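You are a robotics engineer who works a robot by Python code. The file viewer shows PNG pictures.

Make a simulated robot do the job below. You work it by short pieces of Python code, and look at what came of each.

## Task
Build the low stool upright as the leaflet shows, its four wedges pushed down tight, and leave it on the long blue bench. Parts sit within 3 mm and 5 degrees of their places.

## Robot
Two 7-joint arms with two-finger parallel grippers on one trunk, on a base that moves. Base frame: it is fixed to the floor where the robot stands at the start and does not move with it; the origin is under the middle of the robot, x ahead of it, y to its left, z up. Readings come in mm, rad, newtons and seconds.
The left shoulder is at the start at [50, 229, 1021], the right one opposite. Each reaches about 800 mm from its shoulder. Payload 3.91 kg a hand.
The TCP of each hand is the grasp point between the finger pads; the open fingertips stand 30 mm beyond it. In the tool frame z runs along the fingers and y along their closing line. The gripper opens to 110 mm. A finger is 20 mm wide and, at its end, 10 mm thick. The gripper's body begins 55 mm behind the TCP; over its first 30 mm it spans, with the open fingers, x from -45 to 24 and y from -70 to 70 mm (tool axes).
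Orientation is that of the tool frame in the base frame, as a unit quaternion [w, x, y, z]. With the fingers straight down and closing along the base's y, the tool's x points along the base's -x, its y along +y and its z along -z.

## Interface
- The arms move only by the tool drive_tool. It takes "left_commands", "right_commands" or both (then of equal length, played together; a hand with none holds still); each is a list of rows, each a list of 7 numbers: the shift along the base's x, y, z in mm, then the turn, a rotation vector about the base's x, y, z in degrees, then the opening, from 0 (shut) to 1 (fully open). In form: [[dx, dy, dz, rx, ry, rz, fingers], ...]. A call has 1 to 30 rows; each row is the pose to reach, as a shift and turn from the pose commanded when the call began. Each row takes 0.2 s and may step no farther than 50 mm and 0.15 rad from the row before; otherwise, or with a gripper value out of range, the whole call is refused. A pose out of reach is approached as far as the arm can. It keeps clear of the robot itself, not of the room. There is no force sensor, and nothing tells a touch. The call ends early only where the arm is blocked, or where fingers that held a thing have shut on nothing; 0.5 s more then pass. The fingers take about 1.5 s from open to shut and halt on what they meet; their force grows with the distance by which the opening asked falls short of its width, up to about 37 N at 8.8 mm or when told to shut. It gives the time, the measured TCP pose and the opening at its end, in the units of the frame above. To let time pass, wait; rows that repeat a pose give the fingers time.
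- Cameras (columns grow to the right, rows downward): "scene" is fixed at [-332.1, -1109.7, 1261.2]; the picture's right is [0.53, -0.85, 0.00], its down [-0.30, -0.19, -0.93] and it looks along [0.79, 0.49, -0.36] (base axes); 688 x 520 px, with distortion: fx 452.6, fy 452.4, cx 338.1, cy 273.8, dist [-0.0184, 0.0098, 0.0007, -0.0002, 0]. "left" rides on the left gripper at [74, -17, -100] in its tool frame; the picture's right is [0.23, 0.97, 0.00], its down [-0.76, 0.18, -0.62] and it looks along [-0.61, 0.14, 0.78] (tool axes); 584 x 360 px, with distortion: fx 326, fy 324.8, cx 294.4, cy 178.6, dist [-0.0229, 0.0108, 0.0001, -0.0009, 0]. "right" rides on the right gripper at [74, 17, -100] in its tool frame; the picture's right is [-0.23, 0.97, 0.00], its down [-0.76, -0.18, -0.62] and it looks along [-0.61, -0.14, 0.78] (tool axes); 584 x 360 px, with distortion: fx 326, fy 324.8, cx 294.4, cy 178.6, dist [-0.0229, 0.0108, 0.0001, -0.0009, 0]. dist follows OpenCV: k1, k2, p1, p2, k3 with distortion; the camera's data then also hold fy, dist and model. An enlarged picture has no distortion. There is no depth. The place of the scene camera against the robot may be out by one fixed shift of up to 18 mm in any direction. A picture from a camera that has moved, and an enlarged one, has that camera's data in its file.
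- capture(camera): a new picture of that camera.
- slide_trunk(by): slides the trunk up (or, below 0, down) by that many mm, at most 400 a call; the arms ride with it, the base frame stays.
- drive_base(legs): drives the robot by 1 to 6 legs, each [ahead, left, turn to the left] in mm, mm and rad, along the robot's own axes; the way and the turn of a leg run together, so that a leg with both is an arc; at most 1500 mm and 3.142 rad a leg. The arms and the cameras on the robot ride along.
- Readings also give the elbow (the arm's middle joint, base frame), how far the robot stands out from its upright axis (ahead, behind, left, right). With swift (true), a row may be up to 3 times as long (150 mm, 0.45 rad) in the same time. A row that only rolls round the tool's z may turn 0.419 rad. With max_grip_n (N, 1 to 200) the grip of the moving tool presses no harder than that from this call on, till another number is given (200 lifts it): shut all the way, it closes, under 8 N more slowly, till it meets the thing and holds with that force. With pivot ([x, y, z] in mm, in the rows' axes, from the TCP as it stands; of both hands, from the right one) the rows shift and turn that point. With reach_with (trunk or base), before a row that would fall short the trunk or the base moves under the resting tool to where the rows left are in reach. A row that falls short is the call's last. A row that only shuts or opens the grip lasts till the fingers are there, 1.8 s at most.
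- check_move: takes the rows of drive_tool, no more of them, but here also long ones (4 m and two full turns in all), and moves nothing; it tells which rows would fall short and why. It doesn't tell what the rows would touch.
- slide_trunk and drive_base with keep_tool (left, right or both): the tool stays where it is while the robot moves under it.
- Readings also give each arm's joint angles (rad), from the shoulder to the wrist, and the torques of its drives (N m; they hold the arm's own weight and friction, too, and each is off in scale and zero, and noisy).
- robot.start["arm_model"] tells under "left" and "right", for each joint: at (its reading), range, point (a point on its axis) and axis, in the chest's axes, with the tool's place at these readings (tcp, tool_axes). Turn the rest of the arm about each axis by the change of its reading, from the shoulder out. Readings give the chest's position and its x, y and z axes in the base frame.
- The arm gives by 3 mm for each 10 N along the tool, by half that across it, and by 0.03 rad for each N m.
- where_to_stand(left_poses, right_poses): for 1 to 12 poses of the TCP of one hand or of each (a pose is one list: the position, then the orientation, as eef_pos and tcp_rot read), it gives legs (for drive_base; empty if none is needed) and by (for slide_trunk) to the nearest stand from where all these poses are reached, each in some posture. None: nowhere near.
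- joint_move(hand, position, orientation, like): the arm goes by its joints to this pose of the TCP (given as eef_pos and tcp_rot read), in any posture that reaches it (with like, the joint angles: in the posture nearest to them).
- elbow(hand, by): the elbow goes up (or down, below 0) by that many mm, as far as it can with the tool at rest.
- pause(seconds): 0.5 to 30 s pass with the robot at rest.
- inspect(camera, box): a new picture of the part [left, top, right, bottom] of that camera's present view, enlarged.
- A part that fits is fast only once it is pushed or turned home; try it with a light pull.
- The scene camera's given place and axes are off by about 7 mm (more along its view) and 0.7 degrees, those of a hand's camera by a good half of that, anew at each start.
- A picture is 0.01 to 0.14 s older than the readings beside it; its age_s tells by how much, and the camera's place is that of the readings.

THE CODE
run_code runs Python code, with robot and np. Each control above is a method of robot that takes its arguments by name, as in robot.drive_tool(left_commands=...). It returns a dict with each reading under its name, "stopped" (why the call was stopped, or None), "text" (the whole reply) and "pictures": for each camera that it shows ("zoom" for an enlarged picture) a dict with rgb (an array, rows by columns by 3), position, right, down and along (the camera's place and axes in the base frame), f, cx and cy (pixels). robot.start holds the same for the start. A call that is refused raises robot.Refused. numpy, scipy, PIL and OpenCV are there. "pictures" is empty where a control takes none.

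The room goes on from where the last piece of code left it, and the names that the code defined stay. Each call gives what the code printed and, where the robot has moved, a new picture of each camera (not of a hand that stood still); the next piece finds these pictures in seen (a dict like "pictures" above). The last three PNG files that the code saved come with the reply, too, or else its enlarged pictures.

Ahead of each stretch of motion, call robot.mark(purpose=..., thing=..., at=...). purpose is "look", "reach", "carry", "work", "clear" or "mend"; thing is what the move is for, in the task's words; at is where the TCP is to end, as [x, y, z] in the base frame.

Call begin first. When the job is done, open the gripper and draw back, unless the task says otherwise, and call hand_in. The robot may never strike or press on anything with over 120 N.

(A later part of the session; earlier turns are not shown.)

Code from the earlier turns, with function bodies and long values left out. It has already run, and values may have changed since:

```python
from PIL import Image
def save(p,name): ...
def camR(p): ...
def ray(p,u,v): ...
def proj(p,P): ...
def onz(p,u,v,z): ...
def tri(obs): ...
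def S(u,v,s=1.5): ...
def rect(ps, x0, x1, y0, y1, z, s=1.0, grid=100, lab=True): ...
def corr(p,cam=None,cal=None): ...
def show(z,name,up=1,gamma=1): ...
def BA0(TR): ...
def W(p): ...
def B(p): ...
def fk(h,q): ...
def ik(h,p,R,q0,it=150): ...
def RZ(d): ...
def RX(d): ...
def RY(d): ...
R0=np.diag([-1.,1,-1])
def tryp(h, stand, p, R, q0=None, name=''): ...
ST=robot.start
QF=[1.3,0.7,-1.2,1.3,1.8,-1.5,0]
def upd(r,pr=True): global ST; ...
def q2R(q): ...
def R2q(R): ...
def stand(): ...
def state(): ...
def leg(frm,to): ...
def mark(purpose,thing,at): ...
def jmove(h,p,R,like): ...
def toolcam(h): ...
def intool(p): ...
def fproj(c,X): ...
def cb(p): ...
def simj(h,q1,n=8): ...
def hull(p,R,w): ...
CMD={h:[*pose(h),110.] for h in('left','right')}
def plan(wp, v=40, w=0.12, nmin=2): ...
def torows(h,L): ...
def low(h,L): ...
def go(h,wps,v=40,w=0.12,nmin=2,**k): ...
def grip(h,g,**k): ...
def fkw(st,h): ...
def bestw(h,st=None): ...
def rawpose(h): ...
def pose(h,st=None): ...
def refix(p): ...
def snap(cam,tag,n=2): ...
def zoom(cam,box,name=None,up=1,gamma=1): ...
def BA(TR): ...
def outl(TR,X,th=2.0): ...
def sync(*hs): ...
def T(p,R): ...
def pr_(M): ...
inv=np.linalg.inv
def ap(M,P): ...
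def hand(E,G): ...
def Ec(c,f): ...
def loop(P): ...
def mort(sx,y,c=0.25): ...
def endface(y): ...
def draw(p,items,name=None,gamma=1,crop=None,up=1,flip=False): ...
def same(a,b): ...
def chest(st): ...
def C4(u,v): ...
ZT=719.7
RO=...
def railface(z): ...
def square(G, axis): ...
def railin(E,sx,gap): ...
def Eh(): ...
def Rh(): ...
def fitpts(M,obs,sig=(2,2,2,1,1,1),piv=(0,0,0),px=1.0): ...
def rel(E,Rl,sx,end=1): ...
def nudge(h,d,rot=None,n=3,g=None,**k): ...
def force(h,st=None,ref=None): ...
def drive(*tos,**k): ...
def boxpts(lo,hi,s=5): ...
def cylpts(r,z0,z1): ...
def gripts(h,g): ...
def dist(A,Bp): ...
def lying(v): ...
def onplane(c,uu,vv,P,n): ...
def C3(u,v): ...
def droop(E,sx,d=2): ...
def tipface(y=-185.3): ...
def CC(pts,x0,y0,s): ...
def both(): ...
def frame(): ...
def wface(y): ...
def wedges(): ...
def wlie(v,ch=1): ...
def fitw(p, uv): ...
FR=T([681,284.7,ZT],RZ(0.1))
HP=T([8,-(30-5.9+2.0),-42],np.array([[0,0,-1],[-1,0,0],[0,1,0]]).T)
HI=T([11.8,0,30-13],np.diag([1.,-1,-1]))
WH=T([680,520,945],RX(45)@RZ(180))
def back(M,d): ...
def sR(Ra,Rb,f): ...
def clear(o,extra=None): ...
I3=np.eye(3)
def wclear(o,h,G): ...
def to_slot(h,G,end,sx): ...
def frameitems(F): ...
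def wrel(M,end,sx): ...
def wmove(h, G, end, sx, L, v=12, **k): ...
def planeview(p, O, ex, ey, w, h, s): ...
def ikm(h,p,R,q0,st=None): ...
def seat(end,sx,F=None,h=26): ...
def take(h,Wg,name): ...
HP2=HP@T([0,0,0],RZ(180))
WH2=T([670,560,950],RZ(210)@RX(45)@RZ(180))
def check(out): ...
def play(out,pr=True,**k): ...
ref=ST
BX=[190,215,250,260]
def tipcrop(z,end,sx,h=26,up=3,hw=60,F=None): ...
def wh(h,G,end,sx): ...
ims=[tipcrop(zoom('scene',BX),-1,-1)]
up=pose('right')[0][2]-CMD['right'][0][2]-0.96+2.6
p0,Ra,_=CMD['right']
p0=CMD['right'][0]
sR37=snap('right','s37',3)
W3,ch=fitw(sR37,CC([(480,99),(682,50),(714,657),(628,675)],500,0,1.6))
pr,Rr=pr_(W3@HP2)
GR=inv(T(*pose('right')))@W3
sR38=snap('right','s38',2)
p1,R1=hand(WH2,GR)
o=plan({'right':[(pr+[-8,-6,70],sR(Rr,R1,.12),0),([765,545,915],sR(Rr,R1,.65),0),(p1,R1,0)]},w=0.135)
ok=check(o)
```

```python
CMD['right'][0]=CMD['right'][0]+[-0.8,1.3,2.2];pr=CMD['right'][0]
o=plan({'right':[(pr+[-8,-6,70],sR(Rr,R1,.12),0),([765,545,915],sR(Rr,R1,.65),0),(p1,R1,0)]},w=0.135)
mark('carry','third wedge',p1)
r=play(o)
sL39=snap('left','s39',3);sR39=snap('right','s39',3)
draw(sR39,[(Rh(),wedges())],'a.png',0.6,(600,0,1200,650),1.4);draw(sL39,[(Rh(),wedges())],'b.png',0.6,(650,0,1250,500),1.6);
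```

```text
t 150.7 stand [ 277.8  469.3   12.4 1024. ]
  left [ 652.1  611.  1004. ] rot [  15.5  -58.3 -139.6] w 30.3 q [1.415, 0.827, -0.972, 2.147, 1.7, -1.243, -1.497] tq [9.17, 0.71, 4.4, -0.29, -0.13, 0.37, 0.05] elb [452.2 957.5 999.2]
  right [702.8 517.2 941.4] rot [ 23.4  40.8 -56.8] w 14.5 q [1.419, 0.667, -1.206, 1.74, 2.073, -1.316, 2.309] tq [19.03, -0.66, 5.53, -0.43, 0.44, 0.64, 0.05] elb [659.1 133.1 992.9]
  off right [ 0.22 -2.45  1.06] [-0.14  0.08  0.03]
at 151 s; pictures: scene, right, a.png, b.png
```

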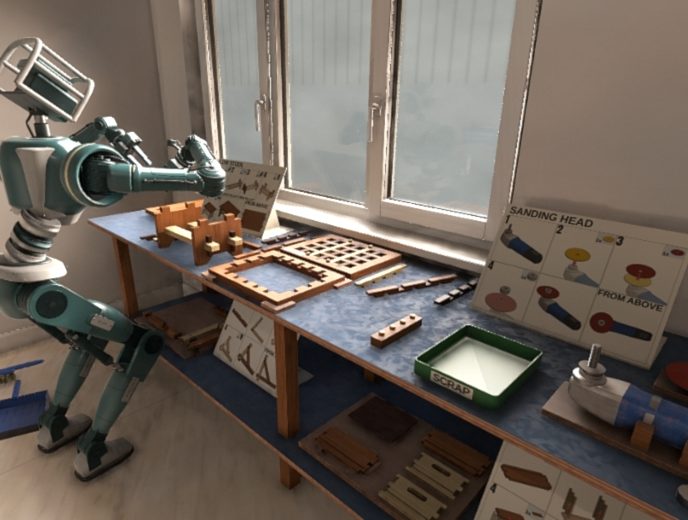

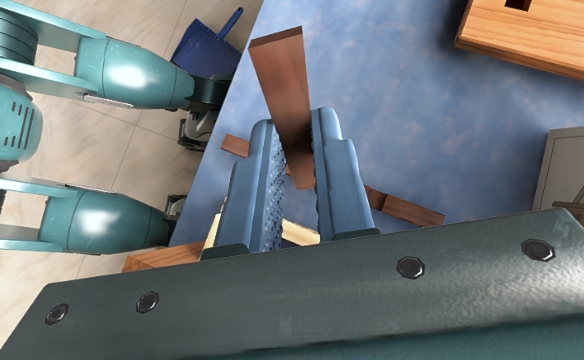

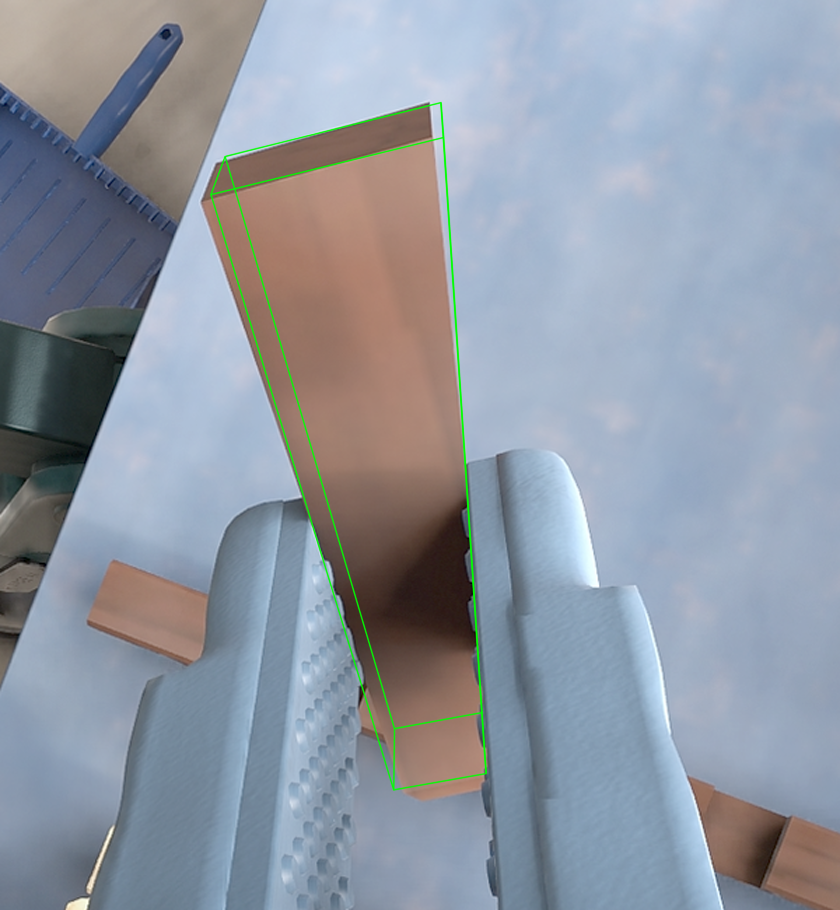

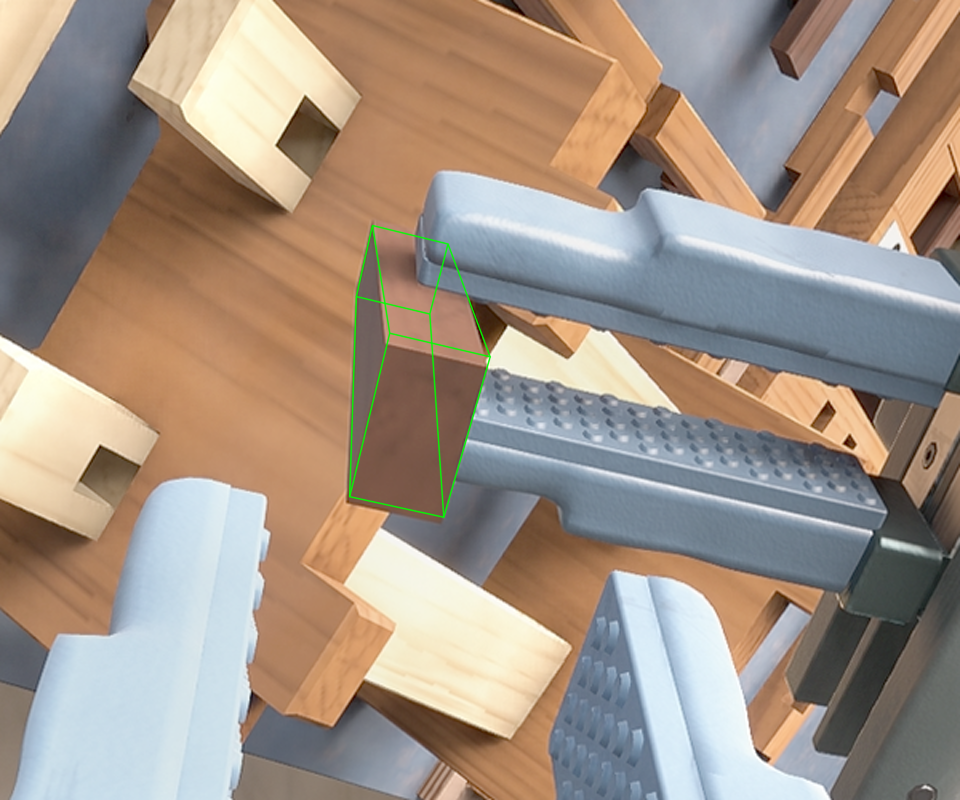

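```python
Wg=fitpts(Rh(),[(sR39,[(0,-5.9,0),(20.6,-5.9,0),(20.6,5.9,0),(0,-5.9,-69)],CC([(202,202),(433,138),(430,102),(398,789)],600,0,1.4)),(sL39,[(20.6,5.9,0),(20.6,-5.9,0),(0,-5.9,0),(0,5.9,0)],CC([(385,343),(486,366),(441,522),(346,501)],650,0,1.6))],(1,1,1,.5,2,.5),(8,0,-35))
CMD['left'][0]=CMD['left'][0]+[-0.3,-1.2,0]
GL=take('left',Wg,'third wedge')
pr0,Rr0,_=CMD['right'];pl0,Rl0,_=CMD['left'];p,R=hand(seat(1,-1,h=79)@T([5,0,0],I3),GL)
Rv=RY(-22)@R0
o=plan({'right':[(pr0-Rr0[:,2]*30,None,36),([745,370,970],sR(Rr0,Rv,.45),40),([770,200,955],sR(Rr0,Rv,.88),44),([780,150,945],Rv,44)],
        'left':[(pl0+[-3,4,2],None,0),([648,520,945],sR(Rl0,R,.55),0),(p+[0,16,25],sR(Rl0,R,.97),0),(p,R,0)]},w=0.135,v=36)
ok=check(o);clear(o);wclear(o,'left',GL)
```

```text
fit [-0.2   0.25 -0.17  0.2  -1.26  0.16] rms px 0.6069031936557389
  off left [-0.59  1.2   1.89] [-0.3   0.19  0.07]
tool error [-0.6  1.2  1.9]
  off left [0.71 1.79 0.84] [-0.41  0.22  0.15]
10.8
[13.3  0.  16.6]
  off right [ 0.22 -1.49  1.68] [-0.14 -0.03  0.23]
every row is in reach
right 14 rows; lowest finger, body above bench [193.7 254.6]
left 14 rows; lowest finger, body above bench [140.6 225.5]
left to things [148. 148. 142. 132. 118. 104.  91.  79.  66.  52.  39.  24.  12.   8.]
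right to things [104.  97.  78.  66.  65.  69.  76.  84. 101.  92.  65.  55.  56.  57.]
hand to hand [ 20.  35.  58.  76.  92.  93.  94. 104. 119. 132. 150. 173. 185. 192.]
wedge to things [11. 32. 56. 77. 81. 70. 61. 52. 43. 34. 26. 17.  9.  5.]
at 154 s; pictures: scene, right, left
```

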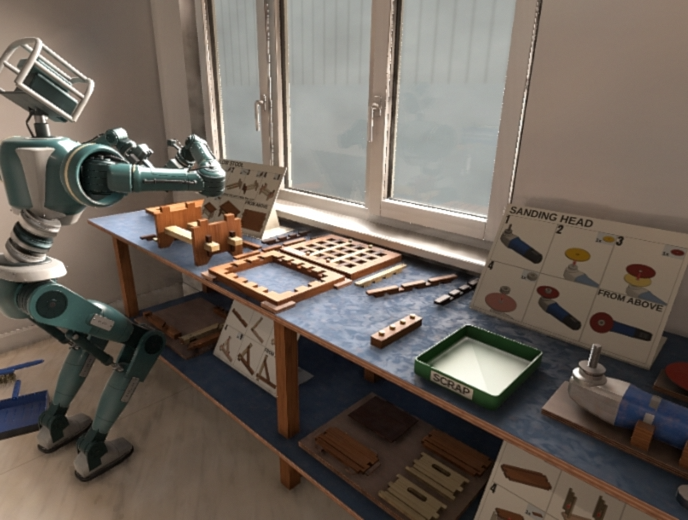

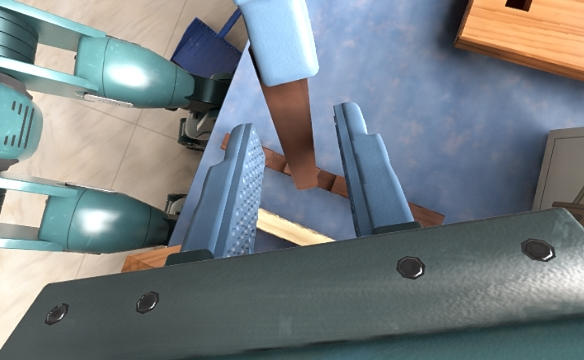

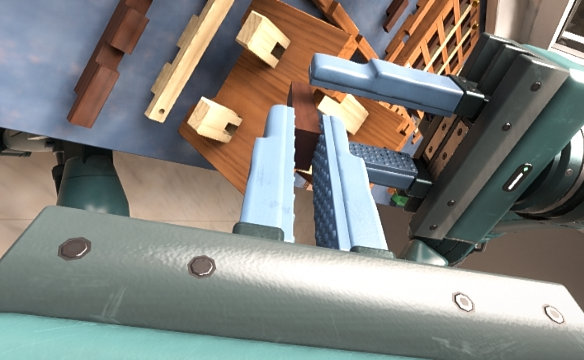

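```python
print(stand())
for h in ('left','right'):
    print(h, np.round(CMD[h][0],1), CMD[h][2], len(o[h]), np.round(o[h][-1][0],1), o[h][-1][2])
```

```text
(np.float64(277.87197101681915), np.float64(469.4310255226298), np.float64(12.401070456591578), 1024.0)
left [673.7 572.3 961.3] 0 14 [635.7 442.9 890.3] 0.0
right [702.6 519.6 940.3] 34 14 [780. 150. 945.] 44.0
at 154 s; pictures: none, as the robot has not moved
```

```python
mark('carry','third wedge',o['left'][-1][0]); play(o)
wrel(Eh(),1,-1)
```

```text
t 157.7 stand [ 277.9  469.4   12.4 1023.1]
  left [635.4 444.6 891.6] rot [ -0.2  -0.5 -89.7] w 10.8 q [1.597, -0.024, -1.414, 1.662, 1.609, -1.716, -0.086] tq [10.01, -0.07, 5.8, 0.02, -0.08, 0.01, 0.06] elb [ 586.3  737.7 1033.9]
  right [779.7 149.8 947.1] rot [ -0.1 -21.8   0.2] w 43.2 q [1.497, 1.461, -1.154, 2.004, 1.447, -1.606, 0.726] tq [11.16, -0.19, 4.88, -1.05, -0.15, 0.35, 0.09] elb [ 493.7  -36.3 1026.3]
  off right [-0.32 -0.25  2.12] [-0.17  0.15  0.14]
  off left [-0.36  1.76  1.27] [-0.15 -0.17  0.25]
wedge head [ 6.72  0.25 80.3 ] tip [ 6.54  0.05 11.31] angles [-0.17  0.15  0.25]
at 158 s; pictures: scene, right, left
```

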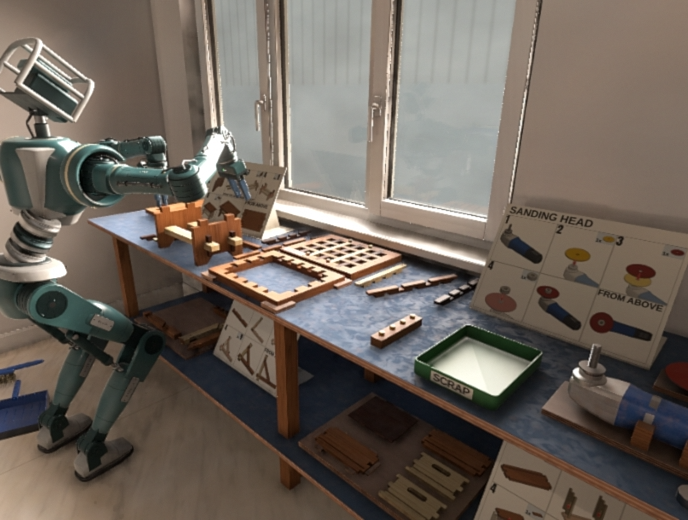

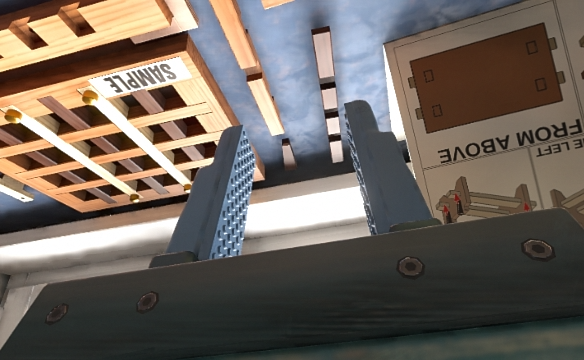

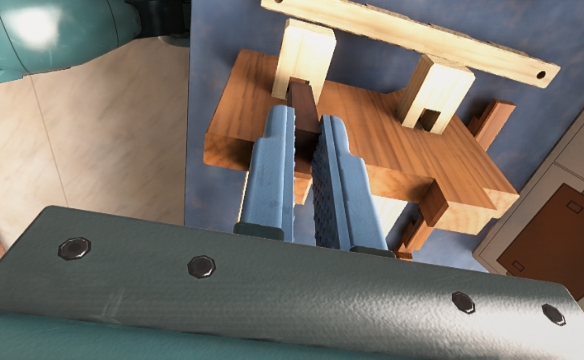

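```python
zL=zoom('left',[230,10,490,170])
draw(zL,[(Eh(),wedges())]+frameitems(FR),'a.png',0.8,None,2)
zR4=zoom('right',[240,110,340,185],'b.png',2,0.7)
sR40=snap('right','sR40')
Image.fromarray(rect([cb(sR40),cb(zR4)],900,1180,0,280,ZT+11.8,s=3,grid=50)).save('c.png')
```

```text
at 158 s; pictures: a.png, b.png, c.png
```

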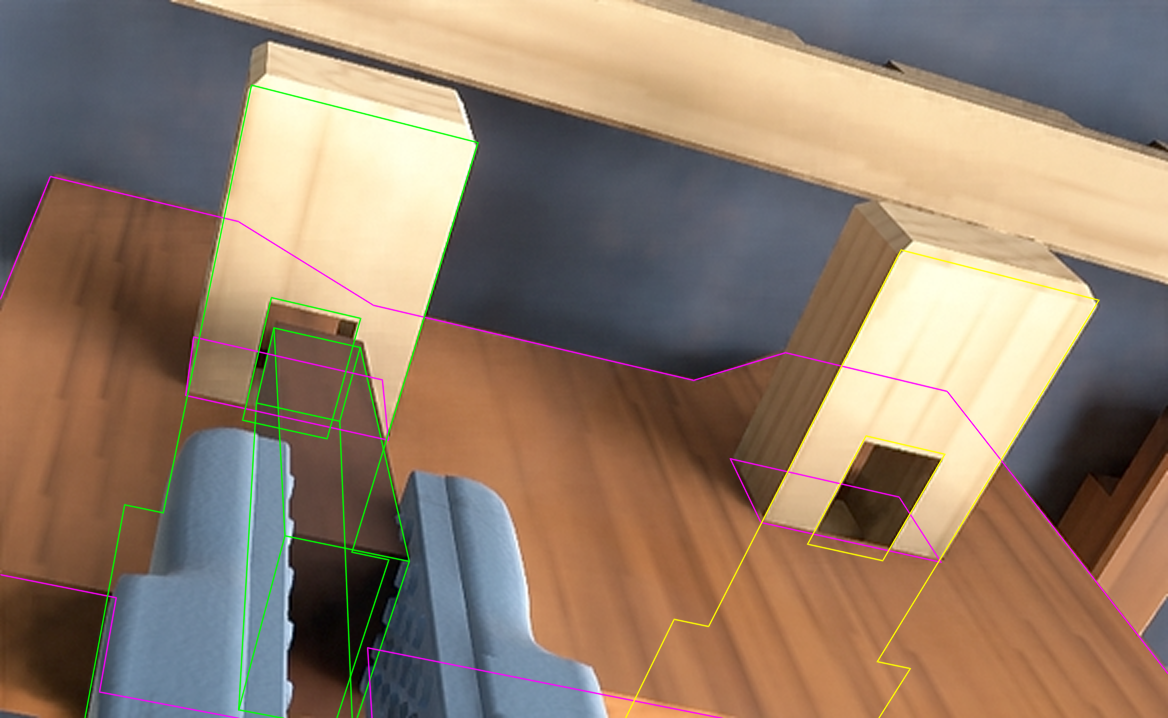

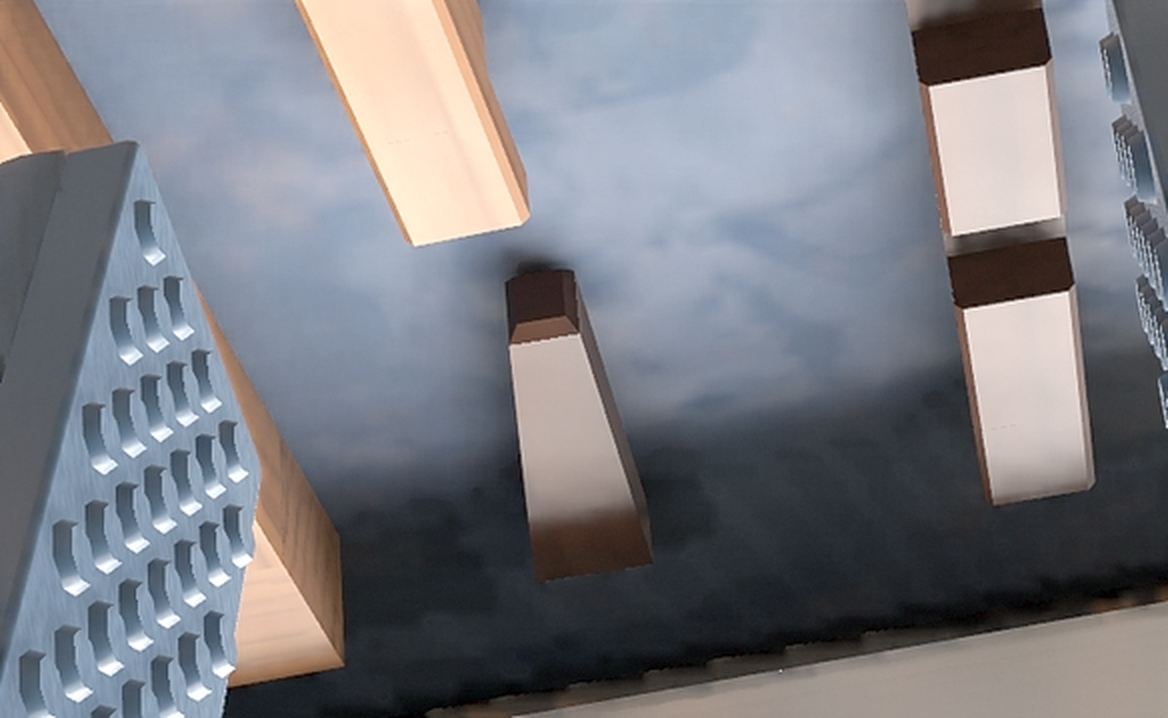

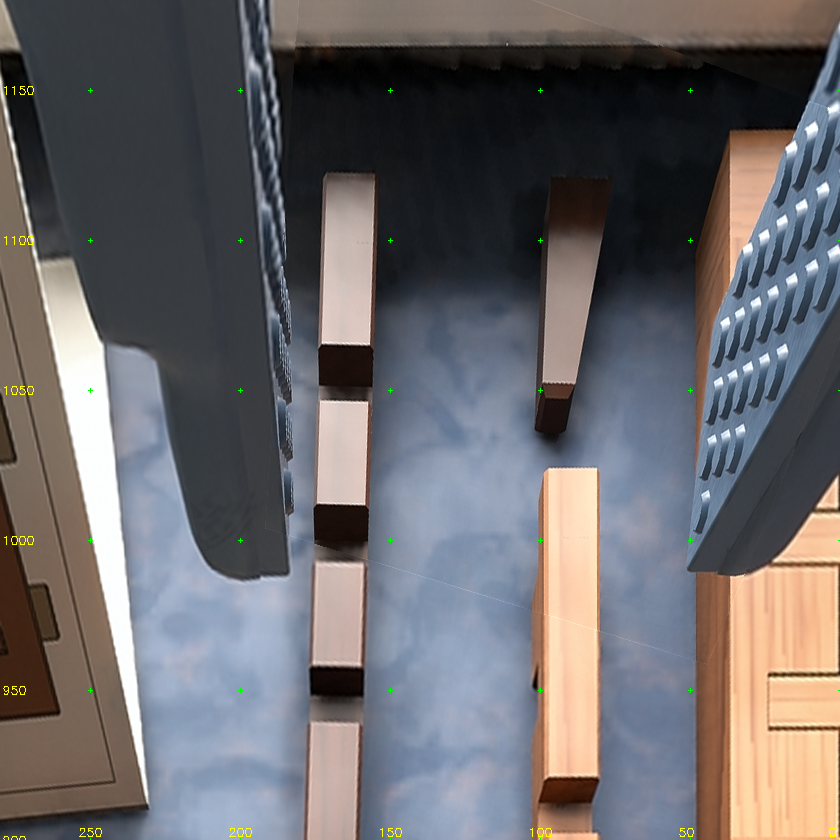

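```python
mark('carry','third wedge',hand(seat(1,-1,h=29.5),GL)[0])
wmove('left',GL,1,-1,[(2.6,0.05,73),(1.5,0.05,58),(0.7,0.05,29.5)])
ref=ST; wrel(Eh(),1,-1)
zL=zoom('left',[230,10,490,170])
draw(zL,[(Eh(),wedges())]+frameitems(FR),'a.png',0.8,None,2)
```

```text
off left [ 0.93  0.55 -0.28] [-0.14 -0.04  0.19]
wedge head [-0.39 -1.06 27.95] tip [ -0.55  -1.1  -41.05] angles [-0.04  0.14  0.19]
at 159 s; pictures: scene, left, a.png
```

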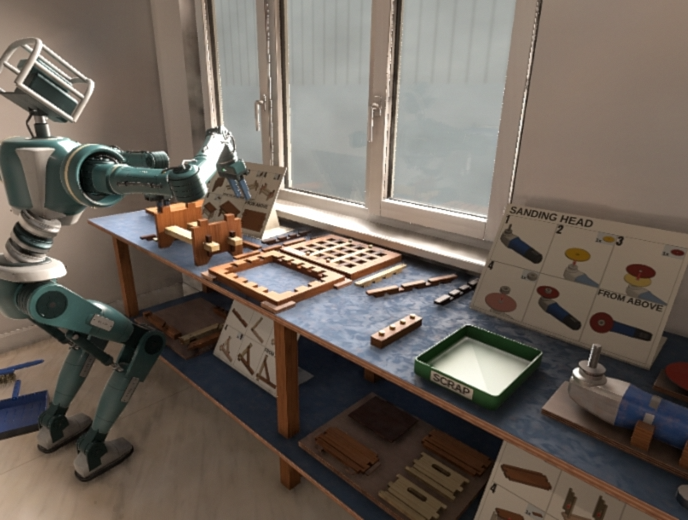

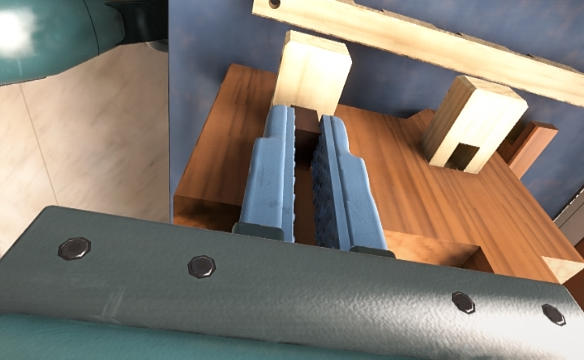

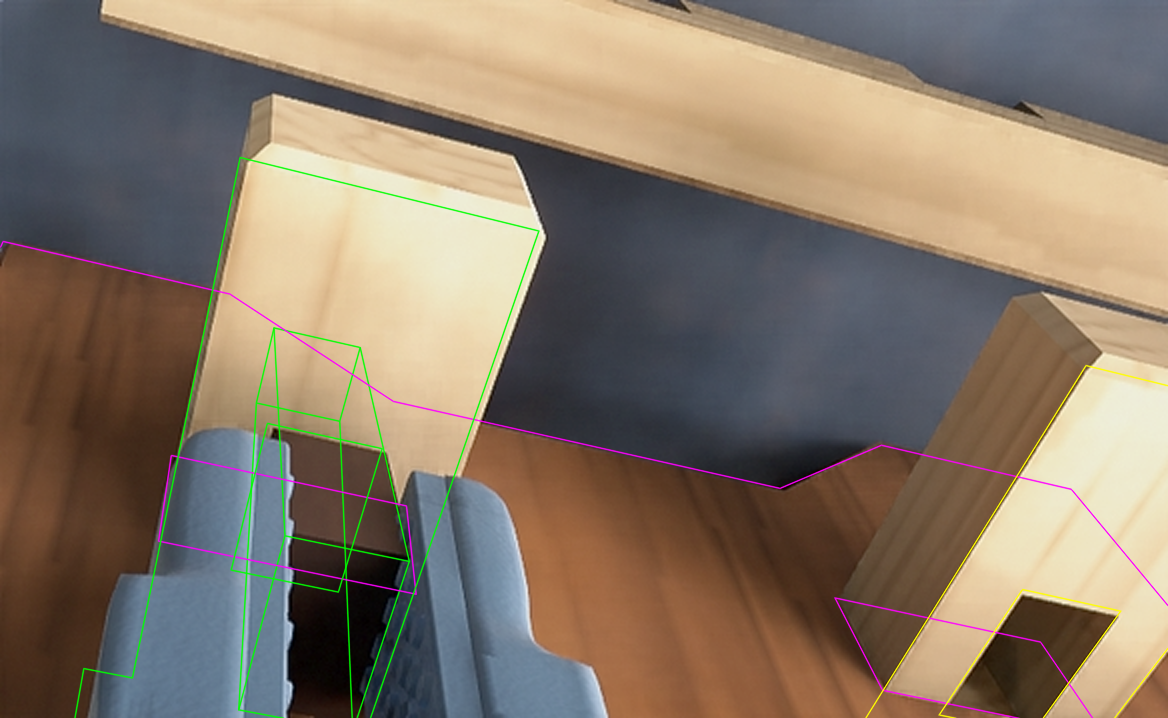

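```python
mark('work','third wedge',CMD['left'][0]+[0,0,-6.4])
nudge('left',[0,0.6,-6.4],pr=False); print(force('left',ref=ref)); wrel(Eh(),1,-1)
zL=zoom('left',[230,10,490,170])
draw(zL,[(Eh(),wedges())]+frameitems(FR),'a.png',0.8,None,2)
```

```text
off left [0.52 0.19 3.52] [-0.46 -0.32  0.24]
[-1.   0.7 -6.6]
wedge head [-0.24 -0.74 25.42] tip [ -0.79  -1.13 -43.57] angles [-0.32  0.46  0.24]
at 160 s; pictures: scene, a.png
```

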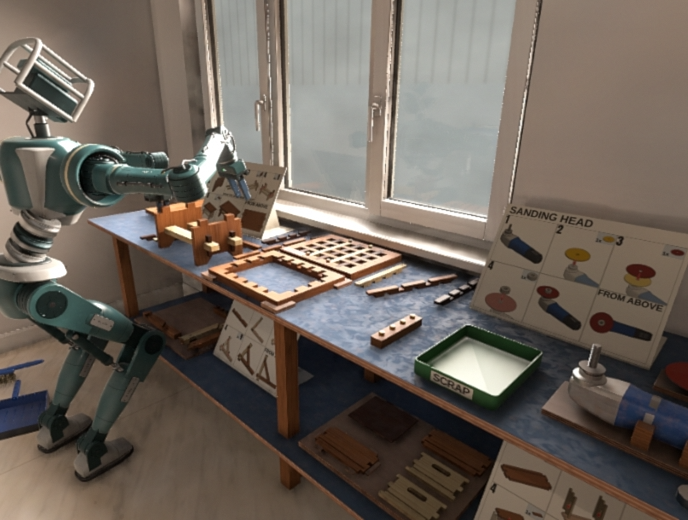

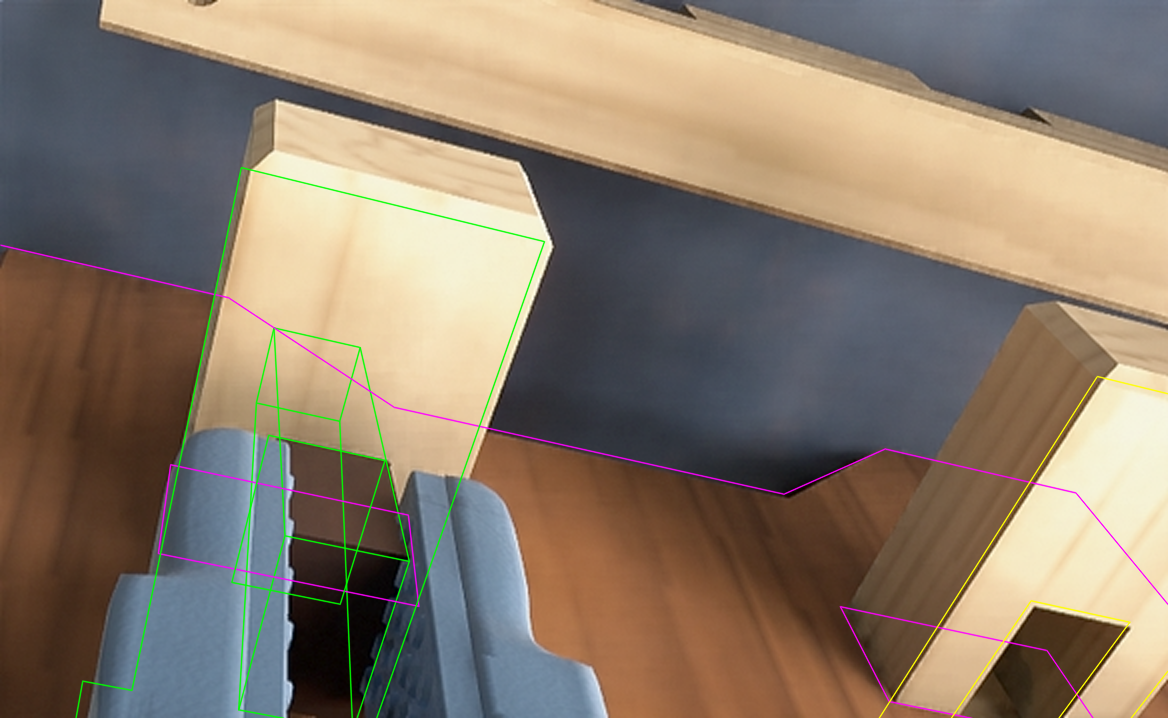

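```python
nudge('left',[0,0,-2.4],pr=False); print(force('left',ref=ref)); wrel(Eh(),1,-1)
zL=zoom('left',[230,10,490,170])
draw(zL,[(Eh(),wedges())]+frameitems(FR),'a.png',0.8,None,2)
```

```text
off left [0.9  0.63 5.03] [-0.51 -0.38  0.29]
[ -1.3   0.2 -10.9]
wedge head [ 0.17 -1.15 24.54] tip [ -0.44  -1.61 -44.45] angles [-0.38  0.51  0.29]
at 161 s; pictures: scene, a.png
```

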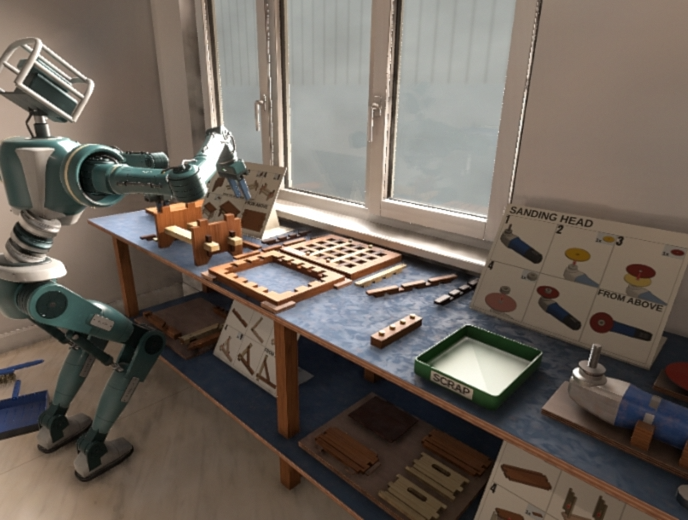

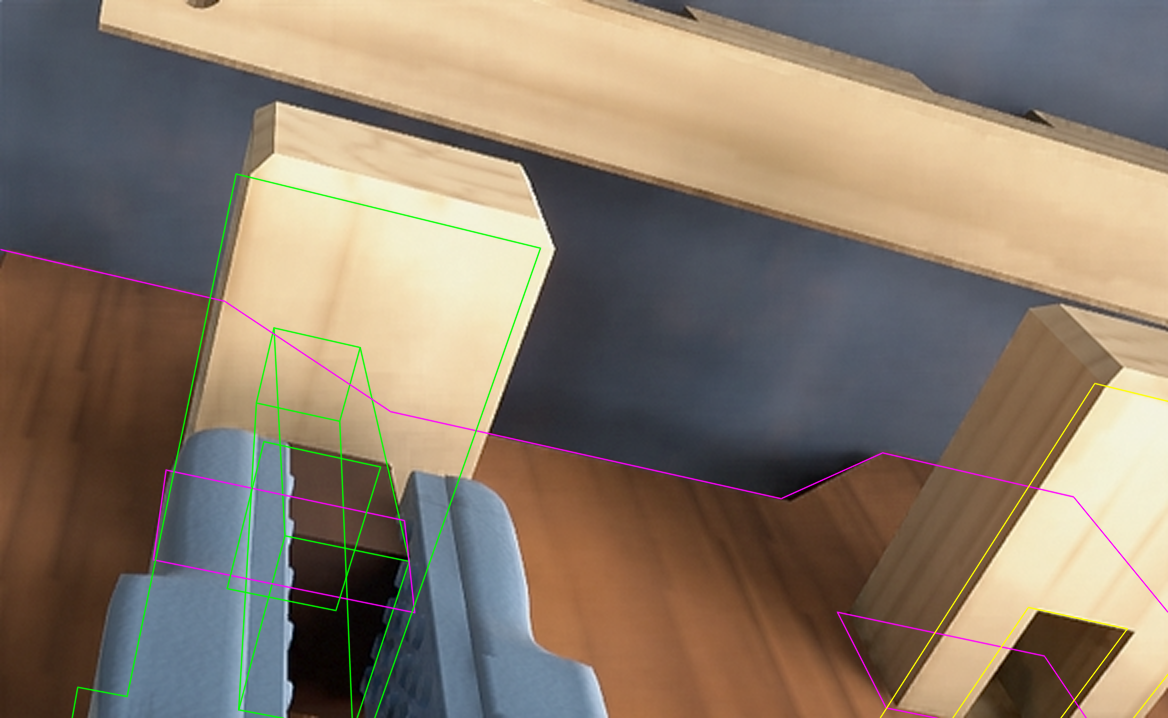

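```python
print(RO)
show(zL,'a.png',2,1.3)
yE=max(y for x,y in RO); xE=max(x for x,y in RO if y==yE)
P3=[[-45-xE,yE,75],[-45+xE,yE,75],[45-xE,yE,75],[45-6.4,157,75],[45+6.4,157,75],[-45+6.4,157,75]]
uv=[S(*x,2) for x in [(249,174),(555,248),(1106,385),(1038,610),(1134,630),(391,464)]]
F_=fitpts(FR,[(zL,P3,uv)],sig=(3,3,3,.2,.2,.5),piv=(-45,150,75),px=.5)
print((inv(seat(1,-1,F_,h=0))@Eh())[:3,3])
```

```text
[(-15, 183.3), (15, 183.3), (15, 120), (21, 120), (21, -120), (15, -120), (15, -183.3), (-15, -183.3), (-15, -120), (-21, -120), (-21, 120), (-15, 120)]
fit [ 1.14  0.35 -0.03  0.13  0.02 -0.24] rms px 0.5563856131105103
[-0.1 -0.  24.6]
at 161 s; pictures: a.png
```

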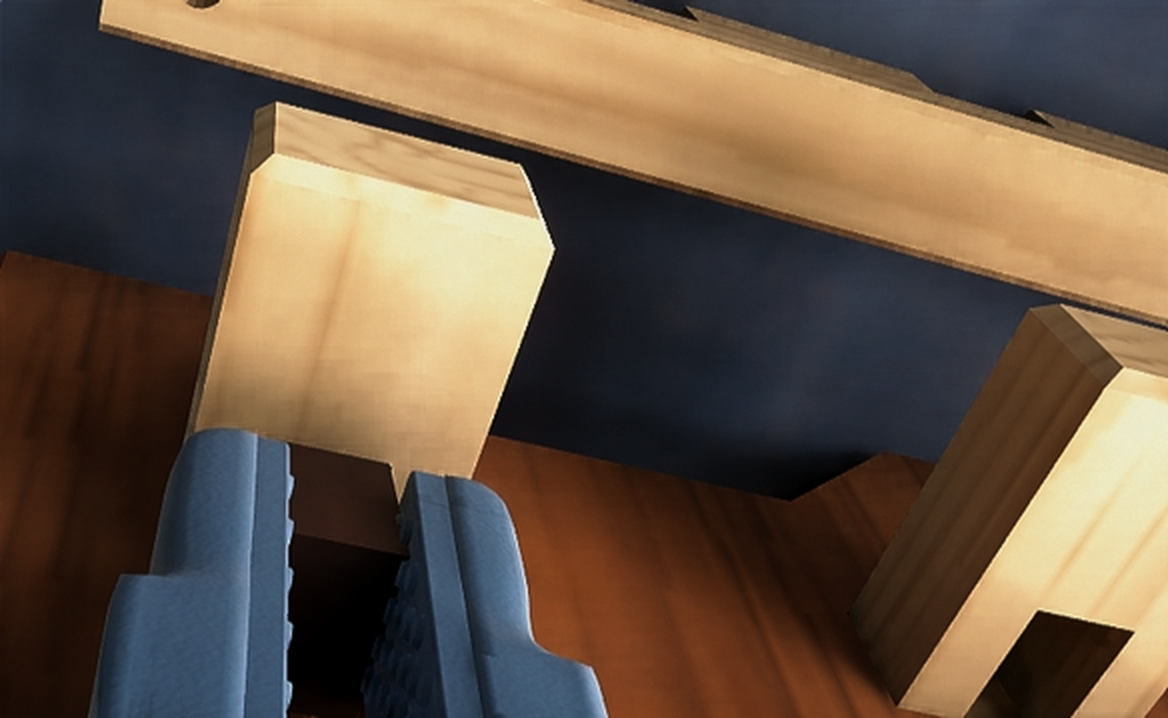

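```python
mark('work','third wedge',CMD['left'][0]+[0,0,7.8])
nudge('left',[0,0,7.8],pr=False); print(force('left',ref=ref)); wrel(Eh(),1,-1)
zL2=zoom('left',[230,10,490,170])
draw(zL2,[(Eh(),wedges())]+frameitems(FR),'a.png',1.3,None,2)
```

```text
off left [0.05 0.05 0.28] [-0.16 -0.13  0.11]
[-0.1 -0.4  5.9]
wedge head [-0.3  -0.19 27.51] tip [ -0.49  -0.34 -41.49] angles [-0.13  0.16  0.11]
at 162 s; pictures: scene, a.png
```

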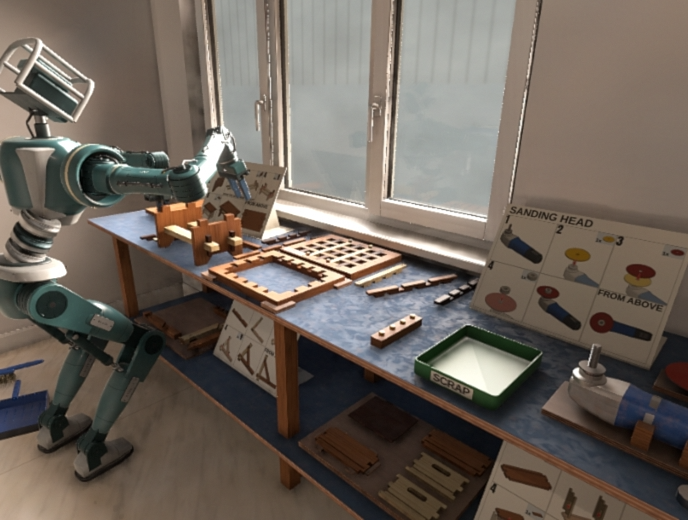

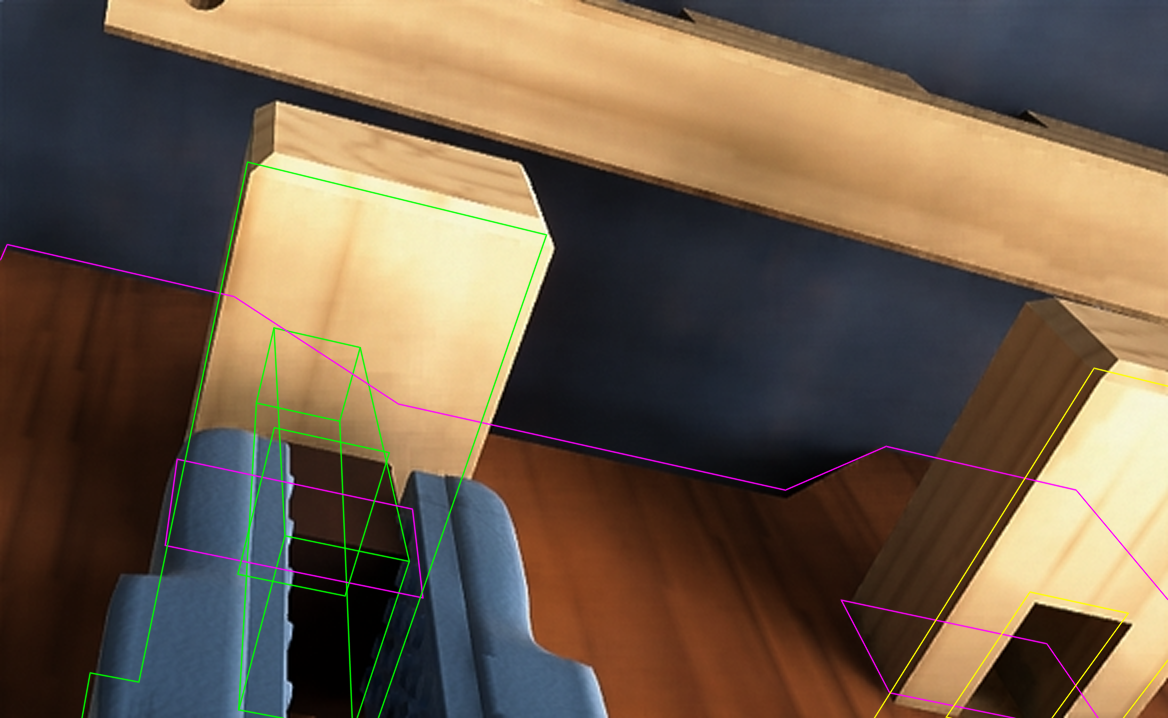

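```python
W4,ch4=fitw(zR4,np.array([S(*x,2) for x in [(652,563),(537,581),(510,345),(580,334)]]))
print(W4.round(2),ch4); print(HP.round(2));print(HP2.round(2));print(HI.round(2));print(WH.round(2));print(WH2.round(2))
print(QF)
zs=zoom('scene',[250,195,340,265],'a.png',2,0.8)
zr=zoom('right',[200,130,420,265],'b.png',2,0.8)
```

```text
[(np.float64(0.49), 1, array([1121.3,   96.4,  177.5])), (np.float64(1.38), -1, array([1119.1,   76.1,  169.7]))]
[[  -0.    -0.     1.  1121.3]
 [  -1.     0.    -0.    96.4]
 [   0.    -1.    -0.   725.6]
 [   0.     0.     0.     1. ]] 1
[[  0.   -1.    0.    8. ]
 [  0.    0.    1.  -26.1]
 [ -1.    0.    0.  -42. ]
 [  0.    0.    0.    1. ]]
[[ -0.    1.    0.    8. ]
 [  0.    0.    1.  -26.1]
 [  1.    0.    0.  -42. ]
 [  0.    0.    0.    1. ]]
[[ 1.   0.   0.  11.8]
 [ 0.  -1.   0.   0. ]
 [ 0.   0.  -1.  17. ]
 [ 0.   0.   0.   1. ]]
[[ -1.   -0.    0.  680. ]
 [  0.   -0.7  -0.7 520. ]
 [  0.   -0.7   0.7 945. ]
 [  0.    0.    0.    1. ]]
[[  0.9  -0.3  -0.3 670. ]
 [  0.5   0.6   0.6 560. ]
 [  0.   -0.7   0.7 950. ]
 [  0.    0.    0.    1. ]]
[1.3, 0.7, -1.2, 1.3, 1.8, -1.5, 0]
at 162 s; pictures: a.png, b.png
```

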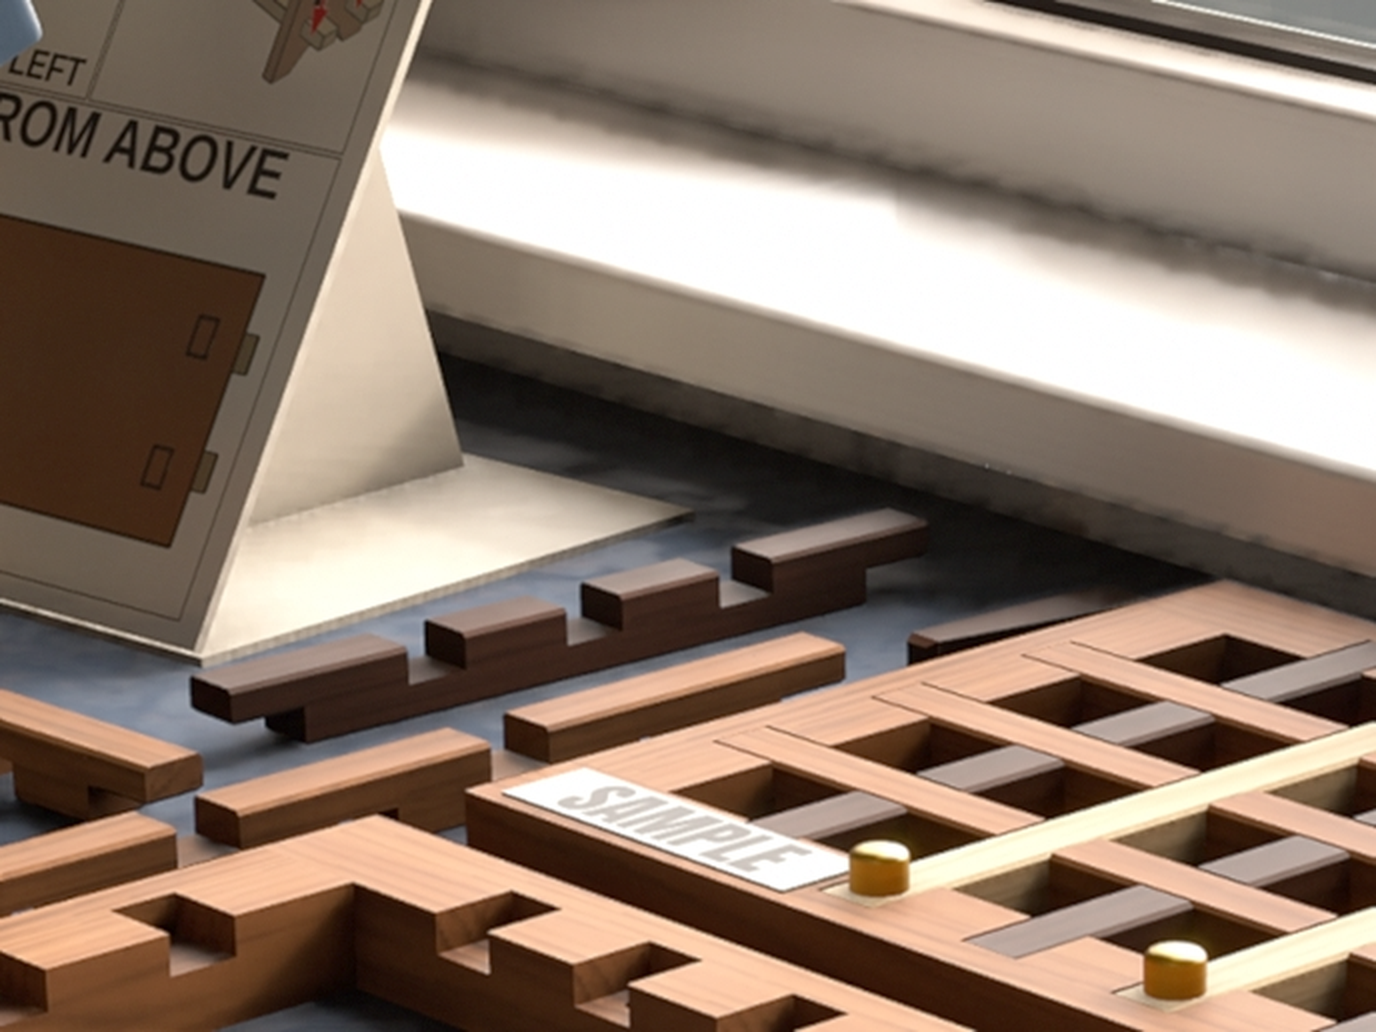

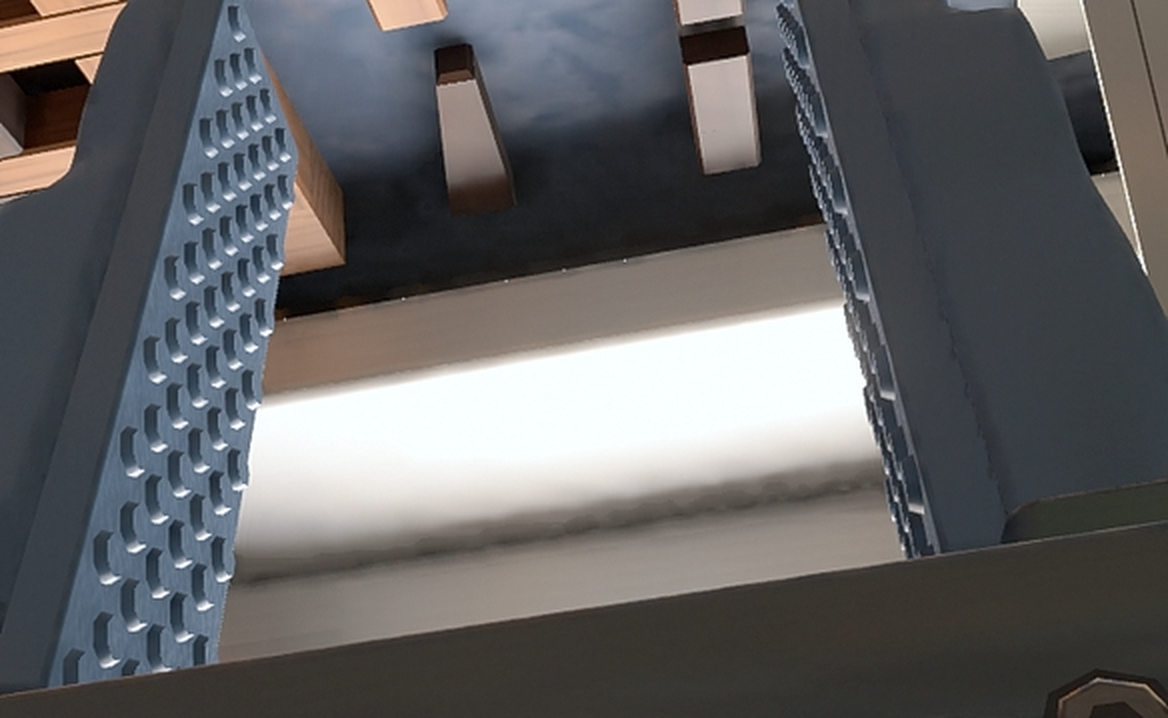

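```python
def azline(o1,o2):
    A=[];b=[]
    for p,uv in (o1,o2):
        c=cb(p);P=onz(c,*uv,ZT);d=(P-c['position'])[[0,2]];n=np.array([-d[1],d[0]]);n/=np.linalg.norm(n);A.append(n);b.append(n@c['position'][[0,2]])
    return np.linalg.solve(A,b)
print('sill low',azline((zs,S(1000,470,2)),(zr,S(565,270,2))),'sill top',azline((zs,S(1000,372,2)),(zr,S(565,352,2))))
print('dark bar end top',tri([(cb(zs),S(910,515,2)),(cb(zr),S(730,171,2))]) if 0 else azline((zs,S(905,512,2)),(zr,S(730,171,2))))
print('light bar end top',azline((zs,S(820,636,2)),(zr,S(412,26,2))))
print('sample corner',azline((zs,S(1228,580,2)),(zr,S(345,263,2))), onz(cb(zr),*S(345,263,2),ZT+24))
```

```text
sill low [1133.3  751.4] sill top [1133.6  779.1]
dark bar end top [1110.7  740.7]
light bar end top [1015.3  740.3]
sample corner [1113.6  746.8] [1118.7   42.8  743.7]
at 162 s; pictures: none, as the robot has not moved
```

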